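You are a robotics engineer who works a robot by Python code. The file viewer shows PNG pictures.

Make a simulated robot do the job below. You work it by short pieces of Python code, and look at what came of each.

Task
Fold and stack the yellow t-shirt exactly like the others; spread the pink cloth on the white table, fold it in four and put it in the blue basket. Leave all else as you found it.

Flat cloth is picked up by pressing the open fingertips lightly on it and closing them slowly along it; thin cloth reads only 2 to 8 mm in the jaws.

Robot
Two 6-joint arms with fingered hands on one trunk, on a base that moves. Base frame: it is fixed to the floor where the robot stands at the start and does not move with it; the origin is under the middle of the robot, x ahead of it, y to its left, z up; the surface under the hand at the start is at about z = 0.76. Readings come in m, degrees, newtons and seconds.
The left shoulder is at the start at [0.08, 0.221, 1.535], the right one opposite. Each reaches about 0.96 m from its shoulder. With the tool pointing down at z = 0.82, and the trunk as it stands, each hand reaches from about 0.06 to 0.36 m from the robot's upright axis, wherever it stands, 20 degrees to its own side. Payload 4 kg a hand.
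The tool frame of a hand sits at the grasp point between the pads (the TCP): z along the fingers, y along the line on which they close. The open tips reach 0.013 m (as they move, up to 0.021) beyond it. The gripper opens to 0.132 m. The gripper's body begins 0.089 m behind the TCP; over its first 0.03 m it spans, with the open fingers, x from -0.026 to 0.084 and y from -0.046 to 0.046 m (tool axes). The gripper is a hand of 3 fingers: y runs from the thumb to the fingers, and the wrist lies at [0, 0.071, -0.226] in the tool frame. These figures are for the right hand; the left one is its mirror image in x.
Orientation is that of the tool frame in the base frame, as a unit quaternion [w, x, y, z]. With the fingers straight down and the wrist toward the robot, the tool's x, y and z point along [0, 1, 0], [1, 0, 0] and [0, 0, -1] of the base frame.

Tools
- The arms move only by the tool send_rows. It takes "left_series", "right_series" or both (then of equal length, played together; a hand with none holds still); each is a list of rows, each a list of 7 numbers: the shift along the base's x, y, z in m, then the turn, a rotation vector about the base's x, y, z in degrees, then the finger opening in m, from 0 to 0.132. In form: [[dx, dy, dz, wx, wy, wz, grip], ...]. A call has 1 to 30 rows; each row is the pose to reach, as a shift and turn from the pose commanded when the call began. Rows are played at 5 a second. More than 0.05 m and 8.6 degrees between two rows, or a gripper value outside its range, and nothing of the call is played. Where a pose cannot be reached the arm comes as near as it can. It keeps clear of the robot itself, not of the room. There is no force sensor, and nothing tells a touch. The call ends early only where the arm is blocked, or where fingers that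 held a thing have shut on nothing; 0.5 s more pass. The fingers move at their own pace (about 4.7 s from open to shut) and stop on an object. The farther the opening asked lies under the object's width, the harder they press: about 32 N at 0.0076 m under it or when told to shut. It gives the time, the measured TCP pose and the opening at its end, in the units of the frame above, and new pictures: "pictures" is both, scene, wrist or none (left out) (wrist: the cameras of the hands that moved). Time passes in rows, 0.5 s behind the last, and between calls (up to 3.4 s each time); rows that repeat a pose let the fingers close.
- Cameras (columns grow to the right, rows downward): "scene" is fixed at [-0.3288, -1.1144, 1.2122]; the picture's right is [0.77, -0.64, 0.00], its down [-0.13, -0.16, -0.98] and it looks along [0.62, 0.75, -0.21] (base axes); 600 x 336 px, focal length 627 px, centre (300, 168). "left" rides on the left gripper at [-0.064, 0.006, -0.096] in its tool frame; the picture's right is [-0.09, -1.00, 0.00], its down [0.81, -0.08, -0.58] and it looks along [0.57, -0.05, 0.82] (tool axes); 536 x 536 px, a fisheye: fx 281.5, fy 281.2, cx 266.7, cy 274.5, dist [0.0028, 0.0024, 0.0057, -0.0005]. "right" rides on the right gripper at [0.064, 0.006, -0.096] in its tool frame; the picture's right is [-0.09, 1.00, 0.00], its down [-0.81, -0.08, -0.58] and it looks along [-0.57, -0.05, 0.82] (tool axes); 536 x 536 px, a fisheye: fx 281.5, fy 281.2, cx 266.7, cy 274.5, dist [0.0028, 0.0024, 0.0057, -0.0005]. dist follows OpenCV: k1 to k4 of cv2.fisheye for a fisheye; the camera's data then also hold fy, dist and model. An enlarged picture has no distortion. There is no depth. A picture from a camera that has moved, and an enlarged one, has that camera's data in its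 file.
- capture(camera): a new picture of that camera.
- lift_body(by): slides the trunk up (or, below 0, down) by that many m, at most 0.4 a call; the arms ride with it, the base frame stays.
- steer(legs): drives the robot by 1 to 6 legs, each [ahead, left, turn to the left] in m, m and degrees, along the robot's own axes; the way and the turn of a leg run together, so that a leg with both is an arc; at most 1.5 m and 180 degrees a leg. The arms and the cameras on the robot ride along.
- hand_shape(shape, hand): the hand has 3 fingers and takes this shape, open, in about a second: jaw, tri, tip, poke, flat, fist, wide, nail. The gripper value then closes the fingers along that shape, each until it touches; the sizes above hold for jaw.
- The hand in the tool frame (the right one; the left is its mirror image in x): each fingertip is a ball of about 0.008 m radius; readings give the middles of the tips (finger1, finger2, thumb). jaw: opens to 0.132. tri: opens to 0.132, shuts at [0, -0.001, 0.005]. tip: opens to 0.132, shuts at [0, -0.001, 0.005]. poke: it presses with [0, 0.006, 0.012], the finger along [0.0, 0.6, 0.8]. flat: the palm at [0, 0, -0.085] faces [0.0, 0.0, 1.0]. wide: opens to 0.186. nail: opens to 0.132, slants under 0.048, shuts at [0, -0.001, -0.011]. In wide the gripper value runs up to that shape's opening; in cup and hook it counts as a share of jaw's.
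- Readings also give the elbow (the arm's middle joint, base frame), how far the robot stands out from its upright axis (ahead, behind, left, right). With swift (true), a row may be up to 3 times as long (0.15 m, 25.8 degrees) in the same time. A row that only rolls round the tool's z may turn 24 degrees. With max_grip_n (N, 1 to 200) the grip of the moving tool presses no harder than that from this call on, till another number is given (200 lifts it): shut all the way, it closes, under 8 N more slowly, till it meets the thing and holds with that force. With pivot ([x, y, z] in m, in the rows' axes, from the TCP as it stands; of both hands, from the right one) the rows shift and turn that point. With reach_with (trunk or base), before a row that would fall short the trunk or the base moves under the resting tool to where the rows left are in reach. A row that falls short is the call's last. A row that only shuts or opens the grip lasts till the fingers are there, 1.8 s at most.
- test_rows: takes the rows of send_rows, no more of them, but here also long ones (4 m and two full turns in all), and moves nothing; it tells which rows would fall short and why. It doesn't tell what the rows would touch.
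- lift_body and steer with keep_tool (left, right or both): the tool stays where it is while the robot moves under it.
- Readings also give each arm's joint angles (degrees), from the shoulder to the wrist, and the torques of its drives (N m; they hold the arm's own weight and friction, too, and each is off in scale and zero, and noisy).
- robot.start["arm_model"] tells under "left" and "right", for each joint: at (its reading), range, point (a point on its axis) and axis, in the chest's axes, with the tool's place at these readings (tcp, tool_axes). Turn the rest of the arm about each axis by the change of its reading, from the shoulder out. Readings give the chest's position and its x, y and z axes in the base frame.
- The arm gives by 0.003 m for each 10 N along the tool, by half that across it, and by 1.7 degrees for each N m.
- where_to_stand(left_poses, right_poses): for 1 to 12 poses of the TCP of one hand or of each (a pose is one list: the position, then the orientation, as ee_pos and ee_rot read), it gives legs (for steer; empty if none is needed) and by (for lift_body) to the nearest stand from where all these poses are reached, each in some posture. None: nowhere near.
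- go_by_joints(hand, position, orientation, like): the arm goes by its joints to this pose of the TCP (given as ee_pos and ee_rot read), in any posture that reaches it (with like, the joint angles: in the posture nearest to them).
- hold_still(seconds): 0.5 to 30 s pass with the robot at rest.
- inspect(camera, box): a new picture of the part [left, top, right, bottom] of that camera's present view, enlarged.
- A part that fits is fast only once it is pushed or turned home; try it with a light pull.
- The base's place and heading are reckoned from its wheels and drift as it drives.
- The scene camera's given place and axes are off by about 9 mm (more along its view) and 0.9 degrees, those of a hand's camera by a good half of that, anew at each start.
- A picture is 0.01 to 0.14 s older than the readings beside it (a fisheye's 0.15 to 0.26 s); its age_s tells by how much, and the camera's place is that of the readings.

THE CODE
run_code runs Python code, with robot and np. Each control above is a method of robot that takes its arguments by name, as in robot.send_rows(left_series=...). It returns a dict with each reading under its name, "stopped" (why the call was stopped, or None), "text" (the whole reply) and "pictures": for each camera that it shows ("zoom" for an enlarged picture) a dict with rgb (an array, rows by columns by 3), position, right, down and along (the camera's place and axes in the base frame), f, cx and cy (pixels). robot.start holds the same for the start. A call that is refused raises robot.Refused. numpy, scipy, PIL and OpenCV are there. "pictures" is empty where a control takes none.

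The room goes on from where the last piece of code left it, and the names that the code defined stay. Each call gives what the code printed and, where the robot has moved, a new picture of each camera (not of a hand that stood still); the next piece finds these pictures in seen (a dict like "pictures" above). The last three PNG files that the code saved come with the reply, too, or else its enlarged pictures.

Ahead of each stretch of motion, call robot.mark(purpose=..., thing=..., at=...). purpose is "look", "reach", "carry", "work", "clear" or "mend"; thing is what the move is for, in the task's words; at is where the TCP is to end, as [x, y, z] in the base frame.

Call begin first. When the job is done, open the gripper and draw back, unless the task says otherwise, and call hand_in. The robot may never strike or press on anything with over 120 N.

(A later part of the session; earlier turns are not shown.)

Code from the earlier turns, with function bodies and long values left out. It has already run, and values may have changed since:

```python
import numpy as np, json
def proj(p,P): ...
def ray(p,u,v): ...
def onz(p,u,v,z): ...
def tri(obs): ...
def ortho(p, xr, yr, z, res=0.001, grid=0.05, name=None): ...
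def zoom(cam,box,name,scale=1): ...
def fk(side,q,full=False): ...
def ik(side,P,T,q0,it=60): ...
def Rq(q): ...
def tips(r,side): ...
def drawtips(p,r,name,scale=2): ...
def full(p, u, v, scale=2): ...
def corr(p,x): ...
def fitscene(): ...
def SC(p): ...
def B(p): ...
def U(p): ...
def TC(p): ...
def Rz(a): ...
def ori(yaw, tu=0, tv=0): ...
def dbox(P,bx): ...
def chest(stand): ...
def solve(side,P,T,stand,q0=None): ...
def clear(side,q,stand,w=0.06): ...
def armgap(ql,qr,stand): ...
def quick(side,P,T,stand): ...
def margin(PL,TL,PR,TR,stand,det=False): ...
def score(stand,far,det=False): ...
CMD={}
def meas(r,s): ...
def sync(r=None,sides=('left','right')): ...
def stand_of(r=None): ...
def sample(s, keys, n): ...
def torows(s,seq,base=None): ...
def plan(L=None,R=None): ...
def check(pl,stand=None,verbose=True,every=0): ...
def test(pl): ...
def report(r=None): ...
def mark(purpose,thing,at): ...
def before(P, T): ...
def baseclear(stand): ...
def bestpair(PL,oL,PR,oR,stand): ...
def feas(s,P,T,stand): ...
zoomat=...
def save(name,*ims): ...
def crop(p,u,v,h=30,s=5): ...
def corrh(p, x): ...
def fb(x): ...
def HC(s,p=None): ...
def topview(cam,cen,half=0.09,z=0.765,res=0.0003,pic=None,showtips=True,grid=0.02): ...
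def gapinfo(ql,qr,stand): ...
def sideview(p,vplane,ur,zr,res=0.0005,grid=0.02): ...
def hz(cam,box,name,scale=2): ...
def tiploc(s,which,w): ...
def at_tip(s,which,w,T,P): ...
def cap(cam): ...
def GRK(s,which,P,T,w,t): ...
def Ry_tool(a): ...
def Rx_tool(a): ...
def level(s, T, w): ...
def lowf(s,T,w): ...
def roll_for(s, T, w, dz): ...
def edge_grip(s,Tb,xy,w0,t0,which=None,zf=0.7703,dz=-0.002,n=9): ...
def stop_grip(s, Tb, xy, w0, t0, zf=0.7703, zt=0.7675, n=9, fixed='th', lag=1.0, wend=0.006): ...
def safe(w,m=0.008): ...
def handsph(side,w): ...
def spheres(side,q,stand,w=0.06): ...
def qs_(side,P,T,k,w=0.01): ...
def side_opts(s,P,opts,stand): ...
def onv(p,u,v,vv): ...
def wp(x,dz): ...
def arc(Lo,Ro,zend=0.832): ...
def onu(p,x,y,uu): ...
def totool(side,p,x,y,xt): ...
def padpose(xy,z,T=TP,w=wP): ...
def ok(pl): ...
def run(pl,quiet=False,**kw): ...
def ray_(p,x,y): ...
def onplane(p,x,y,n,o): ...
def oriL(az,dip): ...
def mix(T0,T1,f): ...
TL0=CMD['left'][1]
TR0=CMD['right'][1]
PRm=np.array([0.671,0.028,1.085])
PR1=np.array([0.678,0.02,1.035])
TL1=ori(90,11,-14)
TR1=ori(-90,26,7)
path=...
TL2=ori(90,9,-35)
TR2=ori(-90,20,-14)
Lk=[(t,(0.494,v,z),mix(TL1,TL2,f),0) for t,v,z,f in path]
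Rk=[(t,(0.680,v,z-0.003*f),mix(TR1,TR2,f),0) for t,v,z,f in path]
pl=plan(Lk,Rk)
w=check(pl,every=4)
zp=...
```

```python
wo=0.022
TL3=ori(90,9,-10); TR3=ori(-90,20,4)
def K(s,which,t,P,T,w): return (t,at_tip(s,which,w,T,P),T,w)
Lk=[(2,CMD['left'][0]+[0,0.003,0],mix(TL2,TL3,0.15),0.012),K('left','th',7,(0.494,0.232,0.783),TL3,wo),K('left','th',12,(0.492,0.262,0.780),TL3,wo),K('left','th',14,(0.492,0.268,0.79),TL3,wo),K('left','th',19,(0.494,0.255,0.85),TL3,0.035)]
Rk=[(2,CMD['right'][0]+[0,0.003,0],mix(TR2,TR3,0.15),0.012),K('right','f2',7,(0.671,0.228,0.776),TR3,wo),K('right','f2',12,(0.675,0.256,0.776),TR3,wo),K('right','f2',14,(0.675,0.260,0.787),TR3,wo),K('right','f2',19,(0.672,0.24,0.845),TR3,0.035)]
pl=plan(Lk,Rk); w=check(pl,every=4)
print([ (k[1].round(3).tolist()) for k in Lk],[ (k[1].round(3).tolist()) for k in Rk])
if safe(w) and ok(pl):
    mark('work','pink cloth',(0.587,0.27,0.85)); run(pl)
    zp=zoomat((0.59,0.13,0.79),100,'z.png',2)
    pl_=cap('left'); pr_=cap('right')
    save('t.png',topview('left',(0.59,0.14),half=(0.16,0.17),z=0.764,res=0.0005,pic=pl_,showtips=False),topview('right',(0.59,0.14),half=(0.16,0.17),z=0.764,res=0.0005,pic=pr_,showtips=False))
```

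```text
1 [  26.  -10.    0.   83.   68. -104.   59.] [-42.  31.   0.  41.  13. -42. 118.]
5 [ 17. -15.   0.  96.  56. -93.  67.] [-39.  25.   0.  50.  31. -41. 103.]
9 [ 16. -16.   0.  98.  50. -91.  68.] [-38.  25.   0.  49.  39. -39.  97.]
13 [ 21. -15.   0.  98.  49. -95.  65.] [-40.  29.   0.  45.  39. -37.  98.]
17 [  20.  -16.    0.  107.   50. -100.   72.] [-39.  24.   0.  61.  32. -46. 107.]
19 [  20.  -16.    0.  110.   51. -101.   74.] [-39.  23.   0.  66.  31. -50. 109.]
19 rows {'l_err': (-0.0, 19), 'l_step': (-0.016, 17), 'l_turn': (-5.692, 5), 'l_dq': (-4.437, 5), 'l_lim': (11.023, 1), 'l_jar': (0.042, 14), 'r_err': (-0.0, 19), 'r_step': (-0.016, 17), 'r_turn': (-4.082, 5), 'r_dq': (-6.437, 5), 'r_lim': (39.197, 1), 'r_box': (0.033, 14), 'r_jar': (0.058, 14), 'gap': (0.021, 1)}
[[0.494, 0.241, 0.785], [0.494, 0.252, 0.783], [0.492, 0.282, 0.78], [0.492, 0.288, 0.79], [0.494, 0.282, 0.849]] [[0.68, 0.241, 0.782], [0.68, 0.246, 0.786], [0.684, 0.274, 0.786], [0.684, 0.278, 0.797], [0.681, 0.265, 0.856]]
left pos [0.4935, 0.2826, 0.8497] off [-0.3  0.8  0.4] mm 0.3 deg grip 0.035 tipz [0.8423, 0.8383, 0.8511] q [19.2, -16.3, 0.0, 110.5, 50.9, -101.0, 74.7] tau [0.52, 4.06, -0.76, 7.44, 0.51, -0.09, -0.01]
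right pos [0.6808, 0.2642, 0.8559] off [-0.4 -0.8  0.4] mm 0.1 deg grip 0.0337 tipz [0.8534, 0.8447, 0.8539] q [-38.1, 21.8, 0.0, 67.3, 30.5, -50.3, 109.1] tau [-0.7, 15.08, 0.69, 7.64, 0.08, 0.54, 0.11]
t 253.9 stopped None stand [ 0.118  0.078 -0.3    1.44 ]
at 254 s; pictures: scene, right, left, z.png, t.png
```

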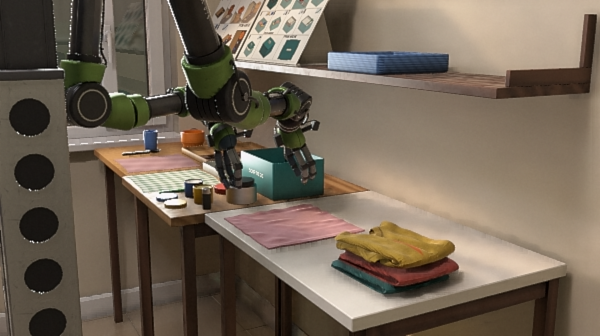

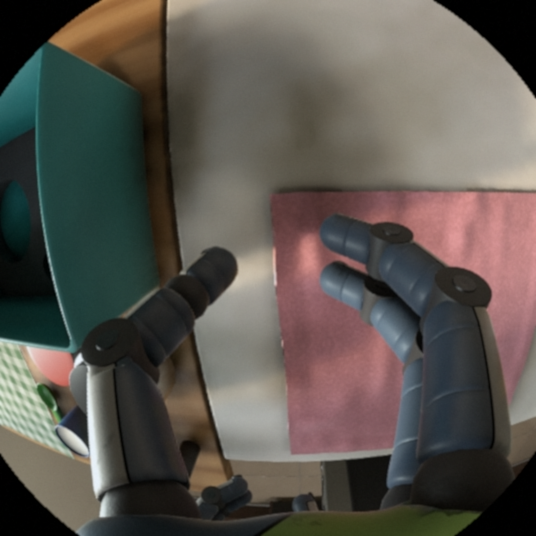

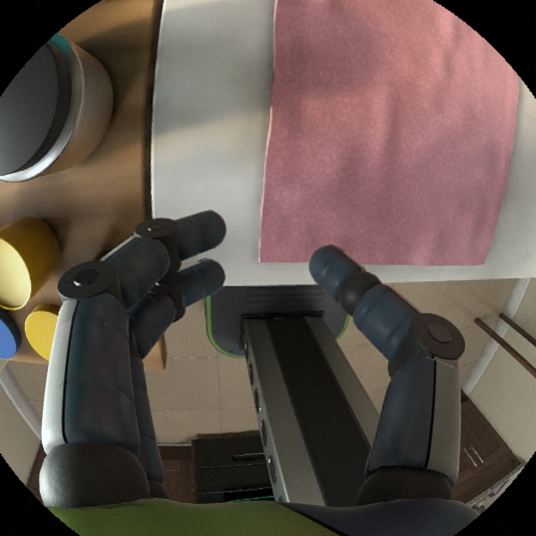

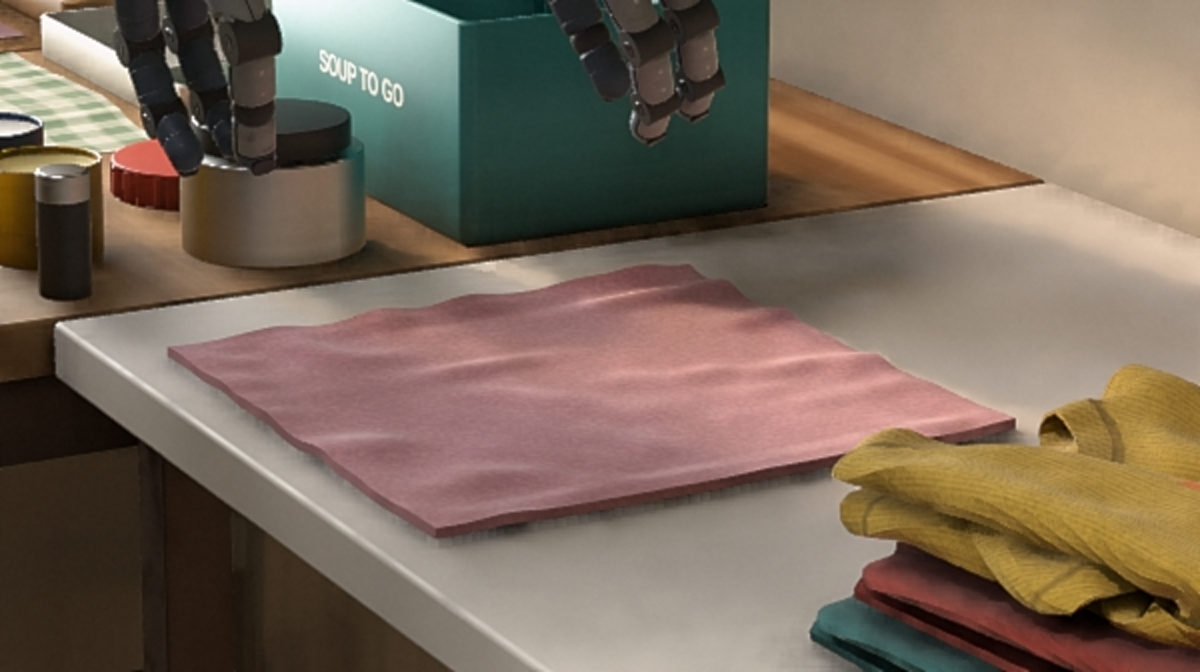

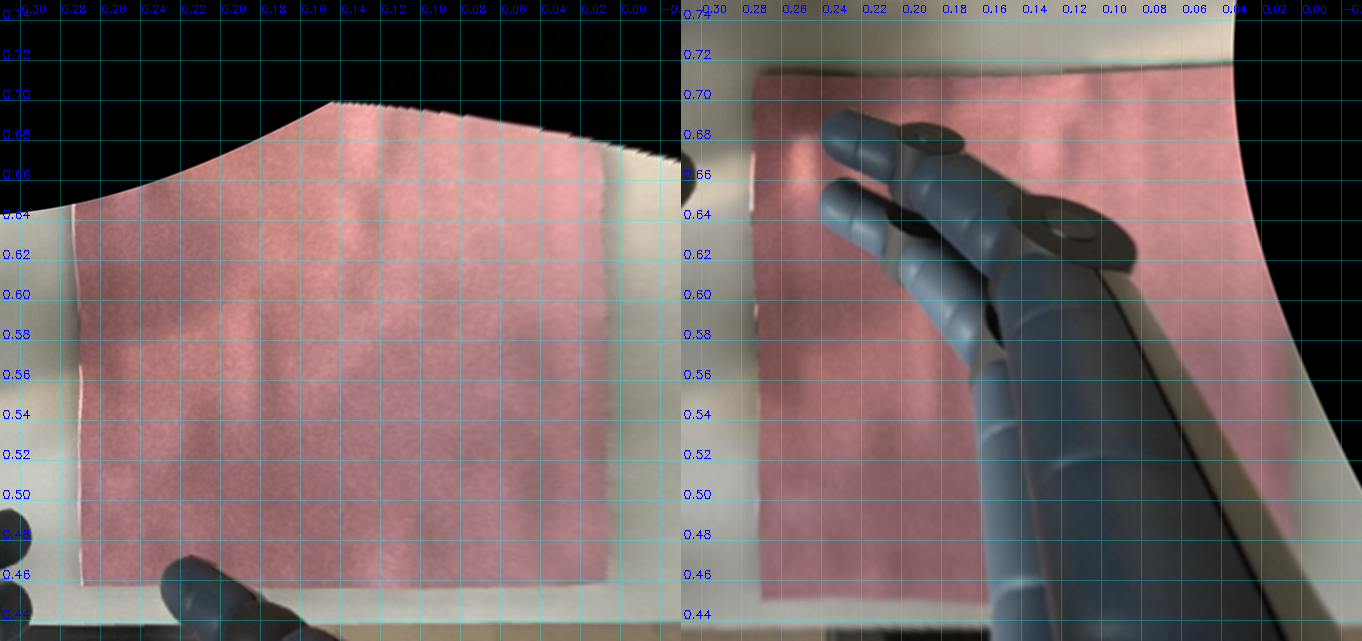

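```python
w0=0.046
def grips(t0):
    gl=stop_grip('left',ori(90,3,0),(0.487,0.2805),w0,t0,zf=0.7675,zt=0.7705,n=11,fixed='f',wend=0.009)
    gr=stop_grip('right',ori(-90,14,0),(0.686,0.284),w0,t0,zf=0.7705,zt=0.7675,n=11,fixed='th',wend=0.009)
    return gl,gr
gl,gr=grips(9)
for zt in (1.44,1.40):
    st=list(stand_of()); st[3]=zt
    w=check(plan(gl,gr),stand=tuple(st),every=7)
```

```text
left open [[0.499, 0.2805, 0.7688], [0.475, 0.2805, 0.7675], [0.4869, 0.2175, 0.7705]] shut [[0.499, 0.2805, 0.7688], [0.475, 0.2805, 0.7675], [0.4869, 0.2546, 0.7705]]
right open [[0.6962, 0.2213, 0.7763], [0.6729, 0.2213, 0.7705], [0.686, 0.284, 0.7675]] shut [[0.6962, 0.2587, 0.7763], [0.6729, 0.2587, 0.7705], [0.686, 0.284, 0.7675]]
1 [  19.  -16.    0.  110.   50. -101.   75.] [-39.  23.   0.  64.  30. -50. 109.]
8 [  6. -15.   0. 100.  41. -88.  80.] [-40.  36.   0.  33.  28. -41. 108.]
15 [  9. -15.   0.  99.  42. -89.  78.] [-41.  44.   0.  17.  26. -34. 109.]
22 [ 11. -14.   0.  98.  43. -91.  76.] [-44.  45.   0.  17.  13. -36. 122.]
22 rows {'l_err': (-0.0, 22), 'l_step': (-0.017, 4), 'l_turn': (-2.554, 3), 'l_dq': (-3.383, 4), 'l_lim': (14.44, 1), 'l_jar': (0.059, 1), 'r_err': (-0.019, 22), 'r_step': (-0.016, 4), 'r_turn': (-2.894, 3), 'r_dq': (-6.601, 5), 'r_lim': (10.61, 16), 'r_box': (0.025, 19), 'r_jar': (0.058, 19), 'gap': (0.021, 3)}
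1 [  19.  -16.    0.  116.   51. -105.   80.] [-39.  22.   0.  72.  27. -56. 114.]
8 [  6. -16.   0. 107.  41. -93.  85.] [-40.  31.   0.  49.  23. -50. 115.]
15 [  9. -16.   0. 106.  42. -94.  82.] [-41.  35.   0.  42.  19. -48. 118.]
22 [ 11. -15.   0. 106.  43. -96.  81.] [-44.  43.   0.  28.  12. -45. 124.]
22 rows {'l_err': (-0.0, 22), 'l_step': (-0.017, 4), 'l_turn': (-2.554, 3), 'l_dq': (-5.899, 1), 'l_lim': (10.2, 1), 'l_jar': (0.059, 1), 'r_err': (-0.0, 22), 'r_step': (-0.016, 4), 'r_turn': (-2.894, 3), 'r_dq': (-5.455, 1), 'r_lim': (26.17, 19), 'r_box': (0.014, 19), 'r_jar': (0.046, 19), 'gap': (0.021, 3)}
at 254 s; pictures: none, as the robot has not moved
```

```python
def grips(t0):
    gl=stop_grip('left',ori(90,3,0),(0.487,0.2805),w0,t0,zf=0.7675,zt=0.7705,n=11,fixed='f',wend=0.009)
    gr=stop_grip('right',ori(-90,18,0),(0.687,0.2835),w0,t0,zf=0.7705,zt=0.7675,n=11,fixed='th',wend=0.009)
    return gl,gr
mark('reach','pink cloth',(0.587,0.268,0.775))
LAST=robot.lift_body(by=-0.045); sync()
gl,gr=grips(9)
tl=gl[-1][0]
gl+=[(tl+1,gl[-1][1],gl[-1][2],0),(tl+5,gl[-1][1]+[0,-0.004,0.028],gl[-1][2],0)]
gr+=[(tl+1,gr[-1][1],gr[-1][2],0),(tl+5,gr[-1][1]+[0,-0.004,0.028],gr[-1][2],0)]
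pl=plan(gl,gr); w=check(pl,every=7)
if safe(w) and ok(pl):
    run(pl)
    zp=zoomat((0.59,0.16,0.79),100,'z.png',2)
```

```text
left open [[0.499, 0.2805, 0.7688], [0.475, 0.2805, 0.7675], [0.4869, 0.2175, 0.7705]] shut [[0.499, 0.2805, 0.7688], [0.475, 0.2805, 0.7675], [0.4869, 0.2546, 0.7705]]
right open [[0.6962, 0.2209, 0.7779], [0.6734, 0.2209, 0.7705], [0.687, 0.2835, 0.7675]] shut [[0.6962, 0.2585, 0.7779], [0.6734, 0.2585, 0.7705], [0.687, 0.2835, 0.7675]]
1 [  19.  -16.    0.  110.   50. -101.   75.] [-39.  23.   0.  66.  29. -50. 110.]
8 [  6. -16.   0. 108.  41. -93.  85.] [-41.  29.   0.  53.  19. -49. 117.]
15 [  9. -16.   0. 107.  42. -95.  83.] [-43.  33.   0.  46.  14. -48. 121.]
22 [ 11. -15.   0. 107.  43. -96.  81.] [-46.  40.   0.  33.   5. -45. 129.]
27 [ 10. -16.   0. 112.  43. -99.  85.] [-45.  36.   0.  45.   5. -53. 130.]
27 rows {'l_err': (-0.0, 27), 'l_step': (-0.01, 25), 'l_turn': (-2.626, 3), 'l_dq': (-3.488, 4), 'l_lim': (13.813, 1), 'l_jar': (0.043, 1), 'r_err': (-0.0, 27), 'r_step': (-0.01, 25), 'r_turn': (-2.749, 4), 'r_dq': (-5.065, 19), 'r_lim': (30.665, 23), 'r_box': (0.01, 19), 'r_jar': (0.04, 19), 'gap': (0.014, 4)}
left pos [0.4861, 0.2646, 0.8007] off [-0.6  0.3 -1.1] mm 0.1 deg grip 0.0122 tipz [0.7973, 0.7971, 0.8021] q [9.3, -15.7, 0.0, 111.8, 43.3, -98.5, 85.5] tau [-0.43, 4.1, -0.81, 6.77, 0.32, 0.0, 0.03]
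right pos [0.6843, 0.2681, 0.8023] off [-0.2  0.3 -0.8] mm 0.4 deg grip 0.0102 tipz [0.805, 0.7983, 0.799] q [-44.9, 35.1, 0.0, 47.3, 4.7, -54.3, 129.2] tau [-0.35, 18.03, 0.46, 7.23, -0.25, 0.45, 0.09]
t 261.9 stopped None stand [ 0.118  0.078 -0.3    1.395]
at 262 s; pictures: scene, right, left, z.png
```

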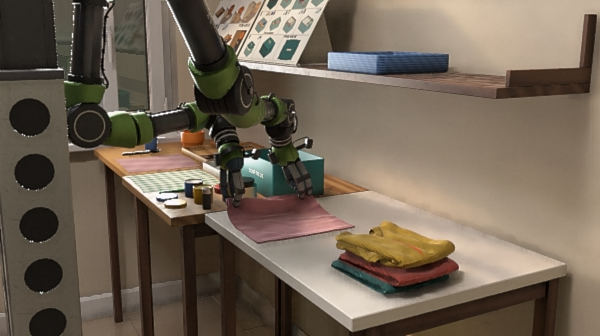

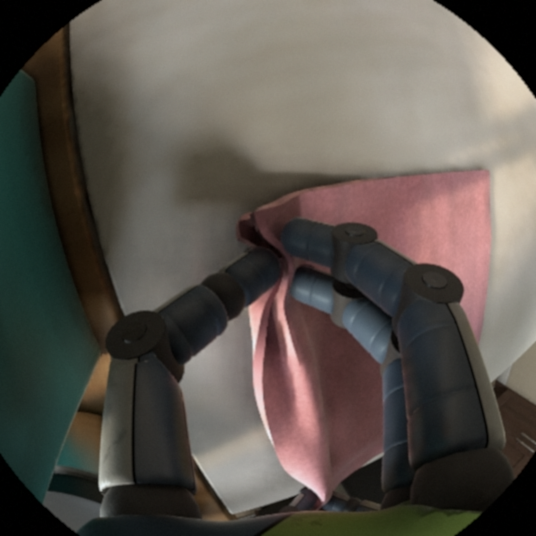

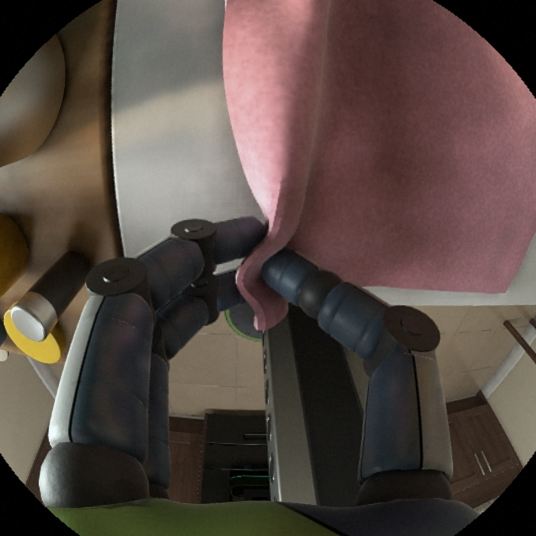

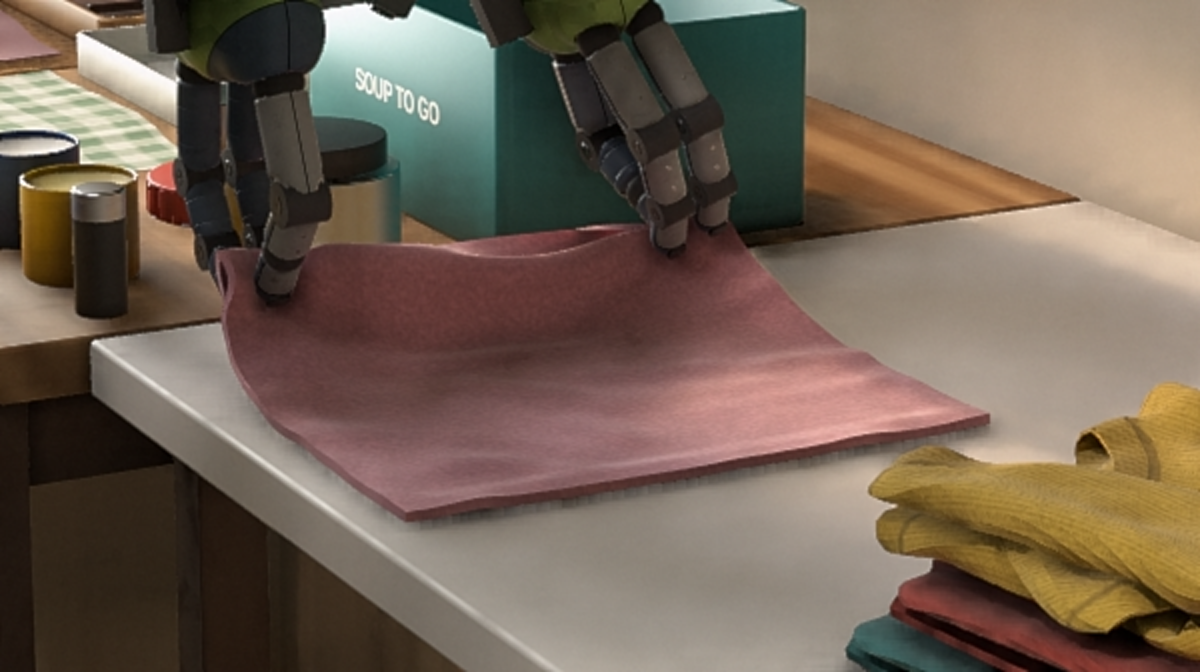

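```python
Dc=onz(zp,405/2,515/2,0.764); Cc=onz(zp,990/2,414/2,0.764); print(Dc.round(3),Cc.round(3))
vL=Dc[1]+0.041; vR=Cc[1]+0.041
uL=Dc[0]+0.029; uR=Cc[0]-0.030; print(uL,uR)
TL0=CMD['left'][1]; TR0=CMD['right'][1]; TL4=ori(90,6,-6); TR4=ori(-90,18,6)
def fold(P0,u1,v1,T0,T1):
    vf=v1+0.083
    pts=[(3,P0[1]-0.025,0.832,0.15),(7,vf+0.015,0.862,0.45),(11,vf-0.045,0.848,0.75),(15,v1+0.006,0.808,0.95),(18,v1,0.790,1)]
    return [(t,(P0[0]+(u1-P0[0])*f,v,z),mix(T0,T1,f),0) for t,v,z,f in pts]
pl=plan(fold(CMD['left'][0],uL,vL,TL0,TL4),fold(CMD['right'][0],uR,vR,TR0,TR4)); w=check(pl,every=6)
if safe(w) and ok(pl):
    mark('work','pink cloth',((uL+uR)/2,vL,0.79)); run(pl)
    zp=zoomat((0.59,0.11,0.785),85,'z.png',2)
    pl_=cap('left'); pr_=cap('right')
    save('t.png',topview('left',(0.59,0.11),half=(0.15,0.12),z=0.766,res=0.0004,pic=pl_),topview('right',(0.59,0.11),half=(0.15,0.12),z=0.766,res=0.0004,pic=pr_))
```

```text
[0.456 0.06  0.764] [0.718 0.062 0.764]
0.4848712046687854 0.6883325763188186
1 [ 10. -16.   0. 113.  44. -99.  86.] [-45.  35.   0.  49.   5. -55. 129.]
7 [ -2. -16.   0. 122.  44. -96. 100.] [-36.  21.   0.  79.  18. -67. 119.]
13 [-18. -16.   0. 116.  42. -80. 106.] [-24.  12.   0.  85.  35. -66. 102.]
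18 [-21. -15.   0. 108.  42. -73. 104.] [-20.  11.   0.  79.  42. -63.  92.]
18 rows {'l_err': (-0.0, 18), 'l_step': (-0.017, 9), 'l_turn': (-0.337, 6), 'l_dq': (-3.338, 9), 'l_lim': (15.782, 2), 'l_jar': (0.077, 1), 'r_err': (-0.0, 18), 'r_step': (-0.017, 9), 'r_turn': (-1.905, 6), 'r_dq': (-7.203, 2), 'r_lim': (43.076, 1), 'r_shelf': (0.078, 7), 'r_box': (0.023, 1), 'r_jar': (0.067, 1), 'gap': (0.02, 5)}
left pos [0.4845, 0.1006, 0.7894] off [-0.4 -0.8 -0.6] mm 0.2 deg grip 0.0119 tipz [0.7862, 0.7849, 0.7902] q [-22.0, -14.9, 0.0, 108.3, 41.9, -72.6, 104.5] tau [-0.16, 3.72, -0.7, 7.39, 0.38, 0.0, 0.13]
right pos [0.6878, 0.1028, 0.7892] off [-0.6 -0.7 -0.8] mm 0.3 deg grip 0.0086 tipz [0.7884, 0.7802, 0.7881] q [-19.8, 10.3, 0.0, 79.9, 42.0, -62.8, 92.6] tau [-0.89, 12.28, 0.57, 8.0, 0.24, 0.81, 0.02]
t 266.5 stopped None stand [ 0.118  0.078 -0.3    1.395]
at 267 s; pictures: scene, right, left, z.png, t.png
```

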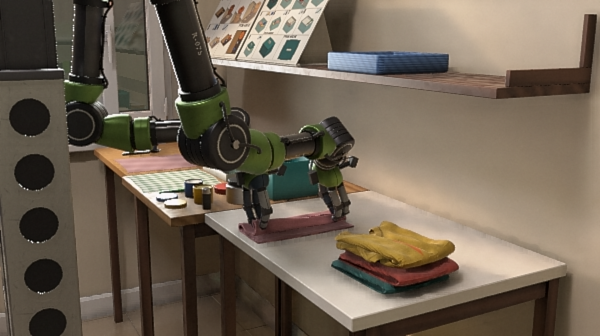

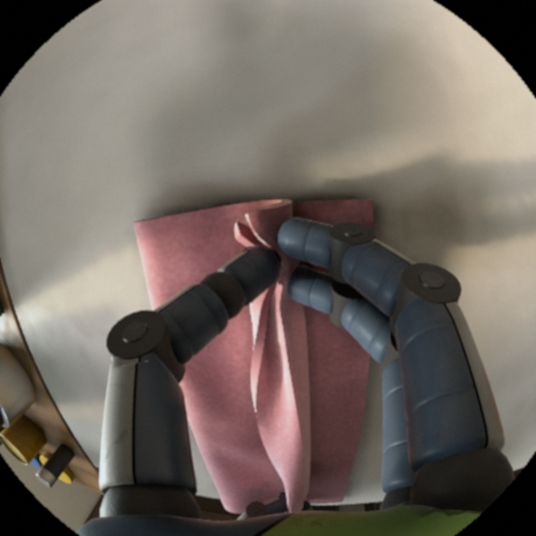

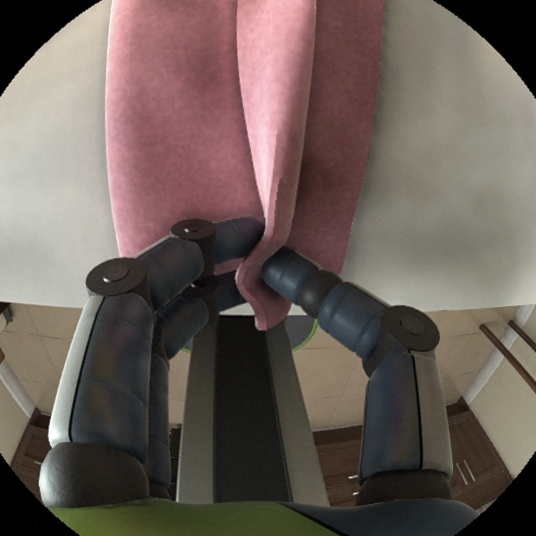

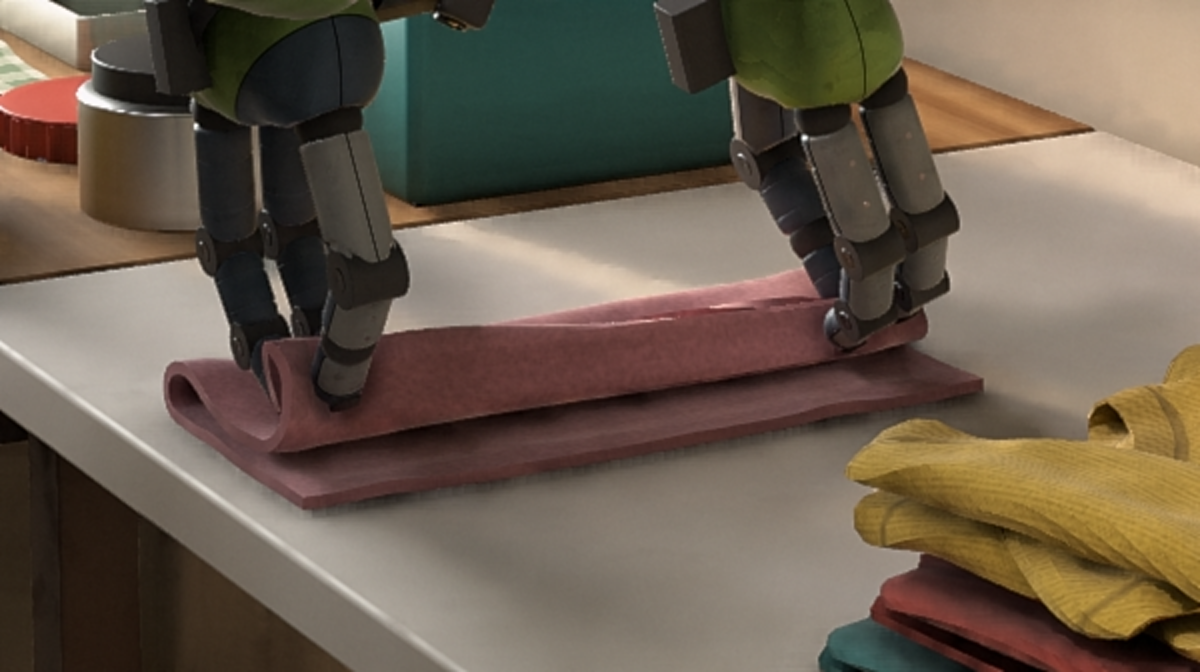

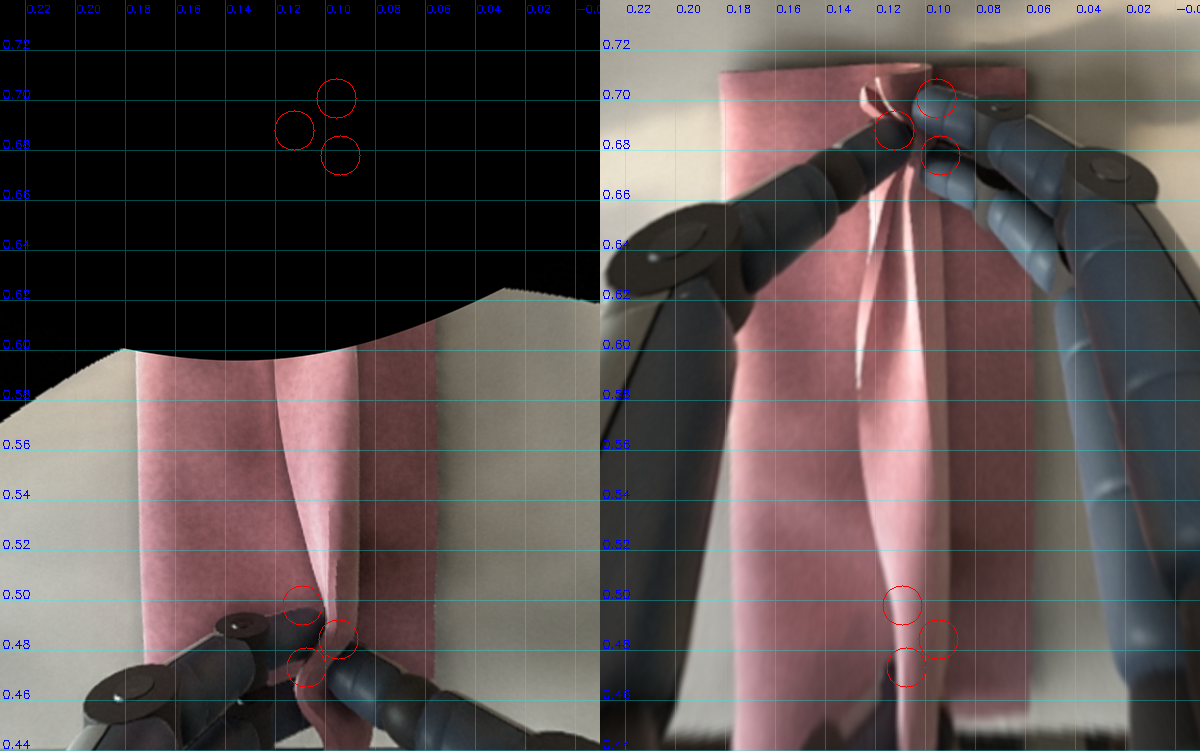

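```python
PL=CMD['left'][0]; PR=CMD['right'][0]
PLb=PL+[0,0.011,0.004]; PRb=PR+[0,0.011,0.004]
Lk=[(2,PL+[0,0.006,0.008],TL4,0),(4,PLb,TL4,0),(11,PLb+[0,-0.004,0.0],TL4,0.036)]
Rk=[(2,PR+[0,0.006,0.008],TR4,0),(4,PRb,TR4,0),(11,PRb+[0,-0.004,0.0],TR4,0.036)]
pl=plan(Lk,Rk); w=check(pl)
if safe(w) and ok(pl):
    mark('work','pink cloth',(PLb+PRb)/2); run(pl)
    zp=zoomat((0.59,0.11,0.785),85,'z.png',2)
```

```text
11 rows {'l_err': (-0.0, 11), 'l_step': (-0.005, 2), 'l_turn': (-0.0, 2), 'l_dq': (-1.315, 1), 'l_lim': (36.954, 2), 'r_err': (-0.0, 11), 'r_step': (-0.005, 2), 'r_turn': (-0.0, 2), 'r_dq': (-0.822, 2), 'r_lim': (51.896, 2), 'gap': (0.031, 1)}
left pos [0.4843, 0.1081, 0.7932] off [-0.6 -0.4 -0.8] mm 0.2 deg grip 0.0333 tipz [0.7861, 0.784, 0.7904] q [-20.6, -15.4, 0.0, 109.4, 42.2, -74.0, 103.8] tau [-0.36, 4.7, -0.8, 7.7, 0.15, 0.39, 0.02]
right pos [0.6883, 0.1107, 0.7937] off [-0.   0.2 -0.3] mm 0.4 deg grip 0.0363 tipz [0.7904, 0.7827, 0.792] q [-20.7, 10.7, 0.0, 80.0, 41.5, -62.6, 93.8] tau [-0.61, 12.27, 0.65, 7.62, 0.35, 0.44, 0.09]
t 270.2 stopped None stand [ 0.118  0.078 -0.3    1.395]
at 270 s; pictures: scene, right, left, z.png
```

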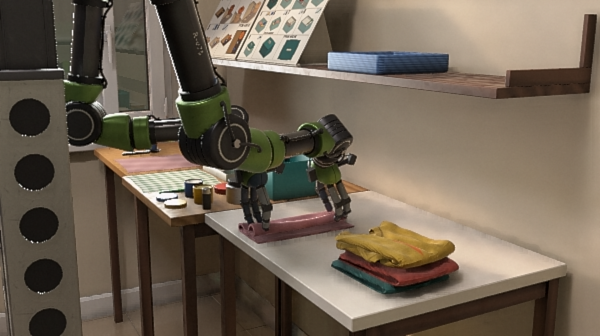

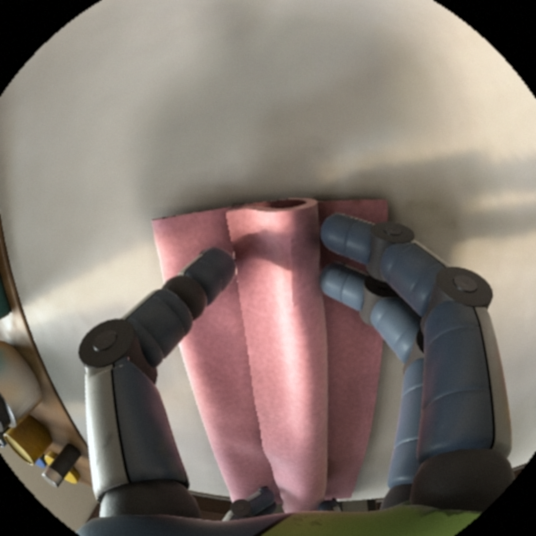

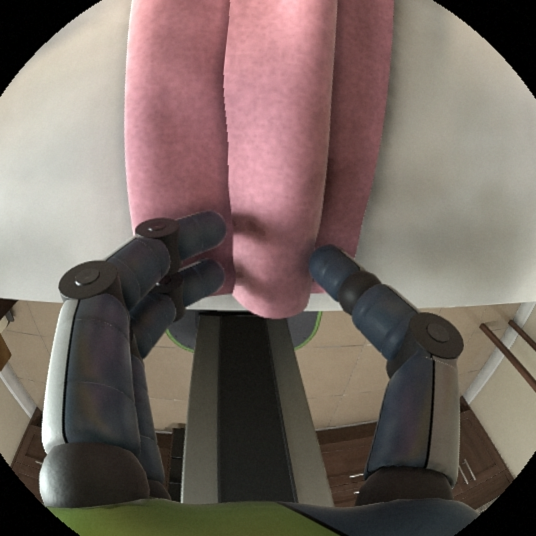

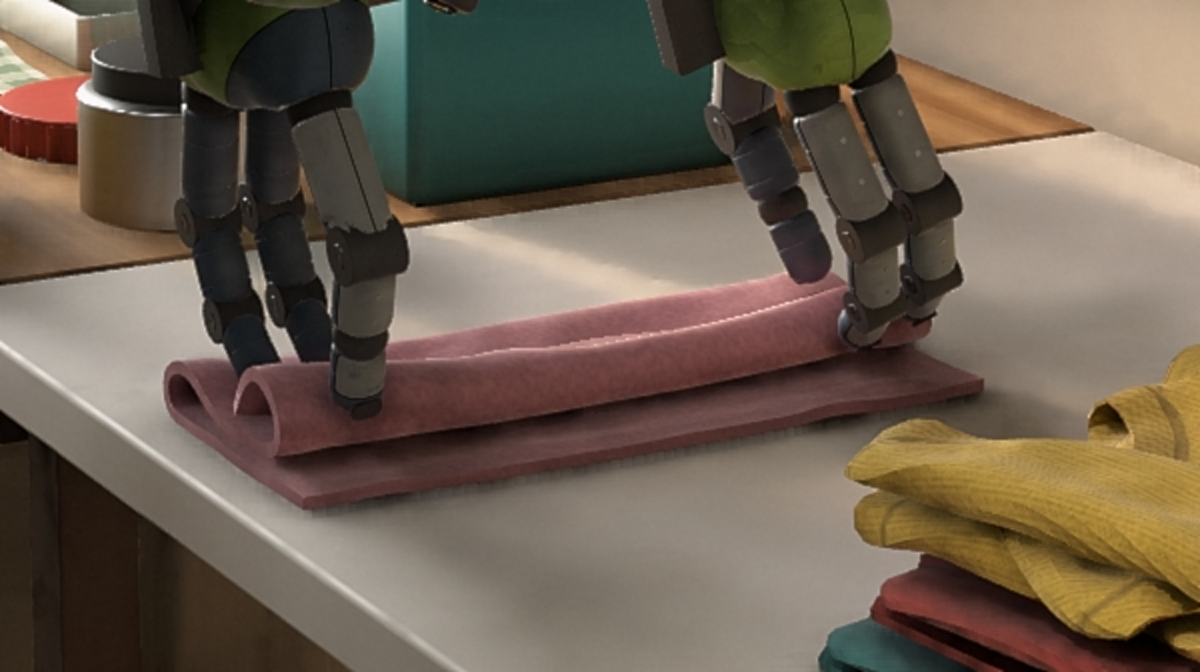

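```python
pr2=HC('right',seen['right']); pl2=HC('left',seen['left'])
b=hz('right',[200,170,360,330],'b.png',scale=2)
zq=zoomat((0.67,0.11,0.785),45,'z.png',2)
zn=zoomat((0.48,0.12,0.78),45,'z2.png',2)
edgeR=np.array([(228,212),(236,262),(246,340),(256,410),(268,465)],float)
for xy in [(800,298),(700,325),(600,343),(500,350)]:
    best=None
    for t in np.linspace(0,len(edgeR)-1,200):
        i=min(int(t),len(edgeR)-2); e=edgeR[i]+(edgeR[i+1]-edgeR[i])*(t-i)
        X,r=tri([(zp,xy[0]/2,xy[1]/2),(pr2,*e)])
        if best is None or r[0]<best[0]: best=(r[0],X)
    print(xy,best[1].round(3),round(best[0],4))
print('near end',[onu(zp,x/2,y/2,0.458).round(3).tolist() for x,y in[(237,412),(255,366),(278,420),(275,455),(237,432),(165,385),(178,362),(305,505)]])
```

```text
(800, 298) [0.684 0.132 0.781] 0.0
(700, 325) [0.644 0.133 0.776] 0.0
(600, 343) [0.604 0.133 0.775] 0.0
(500, 350) [0.564 0.131 0.779] 0.0001
near end [[0.458, 0.114, 0.778], [0.458, 0.099, 0.798], [0.458, 0.081, 0.784], [0.458, 0.084, 0.772], [0.458, 0.114, 0.771], [0.458, 0.174, 0.77], [0.458, 0.162, 0.782], [0.458, 0.061, 0.762]]
at 270 s; pictures: b.png, z.png, z2.png
```

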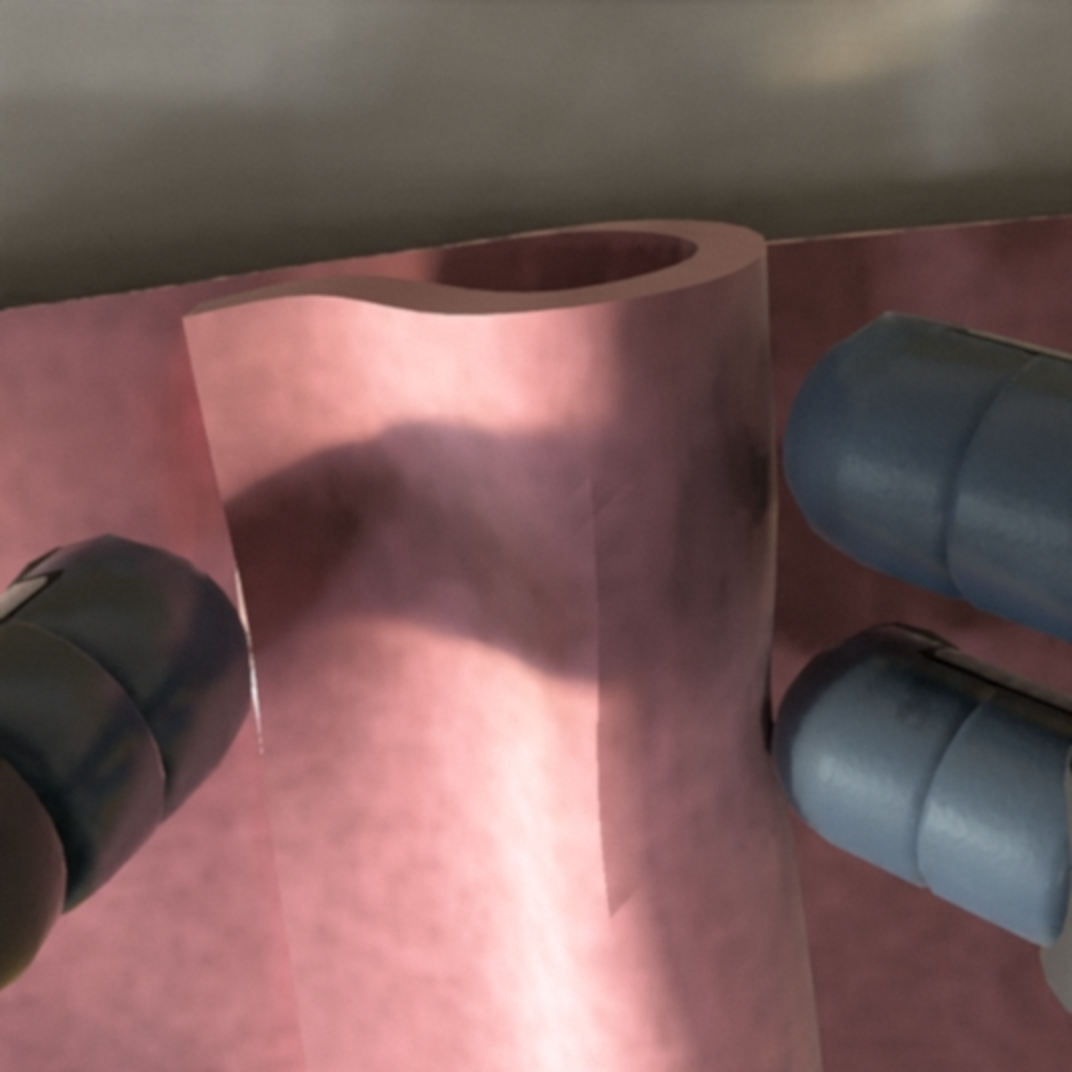

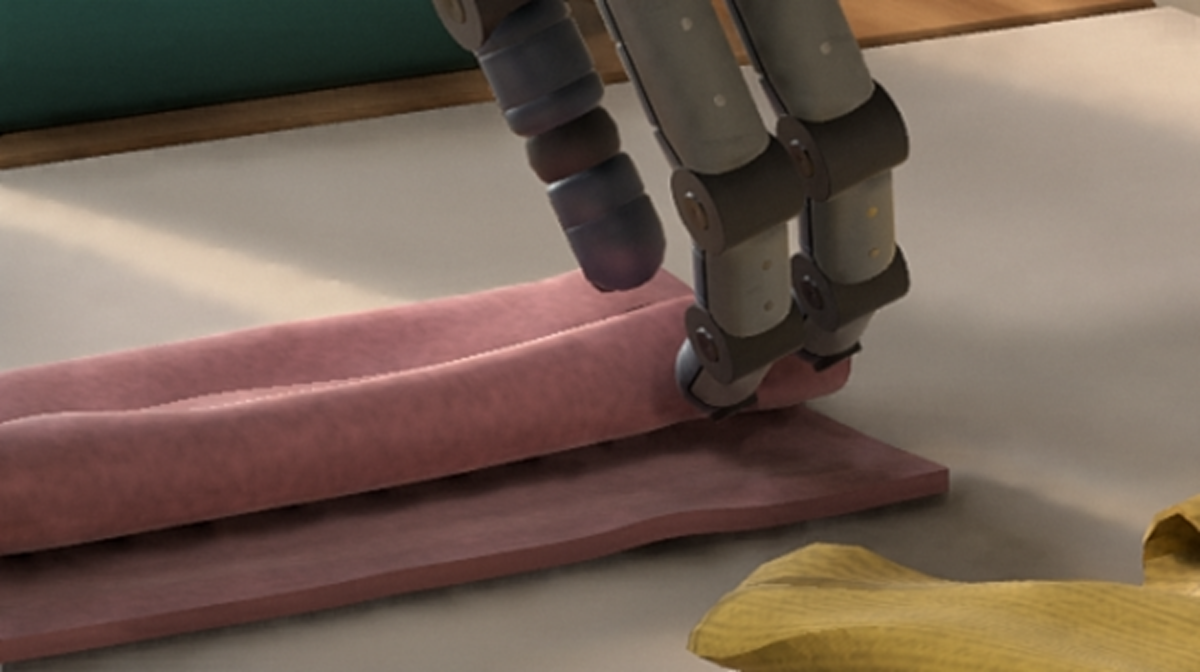

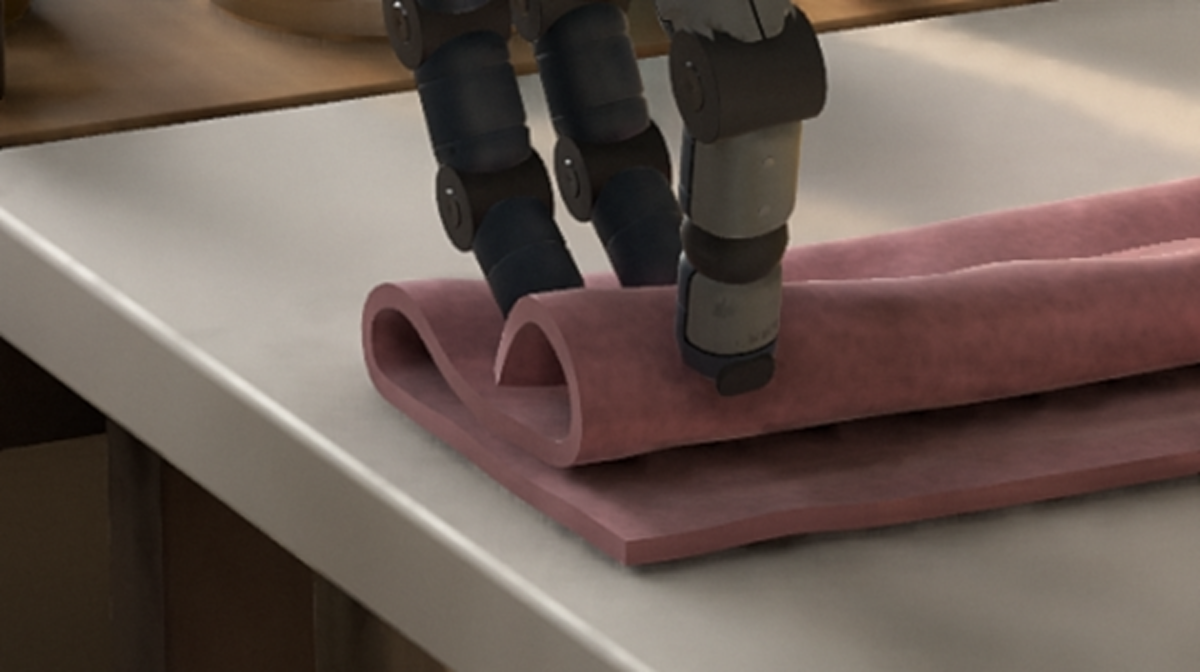

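```python
def two(s,Tb,u,f,th):
    # f=(v,z) of the lower finger, th=(v,z) of the thumb
    w=abs(f[0]-th[0])-0.017
    for _ in range(4):
        T=roll_for(s,Tb,w,th[1]-f[1]); d=T@(tiploc(s,lowf(s,T,w),w)-tiploc(s,'th',w)); w+=abs(f[0]-th[0])-abs(d[1])
    T=roll_for(s,Tb,w,th[1]-f[1]); P=np.array([0,th[0],th[1]])-T@tiploc(s,'th',w); P[0]=u
    return P,T,float(w)
TbL=ori(90,4,0); TbR=ori(-90,13,0)
seq=[(3,(0.072,0.783),(0.128,0.787)),(6,(0.070,0.7712),(0.134,0.782)),(8,(0.070,0.7712),(0.145,0.7805)),(14,(0.070,0.7712),(0.173,0.7805)),(15,(0.070,0.7712),(0.173,0.7805))]
Lk=[(t,*two('left',TbL,0.490,i,o)) for t,o,i in seq]; Rk=[(t,*two('right',TbR,0.686,o,i)) for t,o,i in seq]
print([round(k[3],3) for k in Lk],[round(k[3],3) for k in Rk])
pl=plan(Lk,Rk); w=check(pl,every=5)
if safe(w) and ok(pl):
    mark('mend','pink cloth',(0.588,0.12,0.78)); run(pl)
    zp=zoomat((0.59,0.11,0.785),85,'z.png',2)
    print('near end',[onu(zp,x/2,y/2,0.458).round(3).tolist() for x,y in[(305,505)]])
    pl_=cap('left'); pr_=cap('right')
    save('t.png',topview('left',(0.59,0.11),half=(0.15,0.12),z=0.772,res=0.0004,pic=pl_),topview('right',(0.59,0.11),half=(0.15,0.12),z=0.772,res=0.0004,pic=pr_))
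```

```text
[0.039, 0.048, 0.059, 0.086, 0.086] [0.039, 0.048, 0.058, 0.086, 0.086]
1 [-22. -15.   0. 109.  39. -75. 106.] [-21.  12.   0.  79.  40. -64.  95.]
6 [-32.  -9.   0. 105.  23. -77. 120.] [-19.  13.   0.  75.  44. -67.  93.]
11 [-26. -11.   0. 106.  28. -77. 114.] [-22.  15.   0.  74.  40. -65.  97.]
15 [-25. -12.   0. 107.  29. -77. 112.] [-23.  15.   0.  73.  39. -64.  98.]
15 rows {'l_err': (-0.0, 15), 'l_step': (-0.005, 2), 'l_turn': (-5.309, 2), 'l_dq': (-6.193, 2), 'l_lim': (37.569, 6), 'r_err': (-0.0, 15), 'r_step': (-0.006, 2), 'r_turn': (-3.632, 2), 'r_dq': (-3.95, 5), 'r_lim': (47.409, 3), 'gap': (0.026, 2)}
left pos [0.4894, 0.1198, 0.7813] off [-0.6 -1.7  0.5] mm 0.2 deg grip 0.0904 tipz [0.782, 0.7798, 0.7717] q [-26.0, -11.6, 0.0, 106.6, 29.4, -77.2, 112.5] tau [0.71, 3.61, -0.79, 5.87, -0.38, -0.09, -0.02]
right pos [0.6857, 0.121, 0.7822] off [-0.3  0.3  0.6] mm 0.5 deg grip 0.0884 tipz [0.7771, 0.7704, 0.7811] q [-22.4, 14.5, 0.0, 74.6, 38.9, -64.7, 97.5] tau [-0.93, 11.67, 0.6, 6.44, 0.18, 0.16, 0.23]
t 273.9 stopped None stand [ 0.118  0.078 -0.3    1.396]
near end [[0.458, 0.061, 0.762]]
at 275 s; pictures: scene, right, left, z.png, t.png
```

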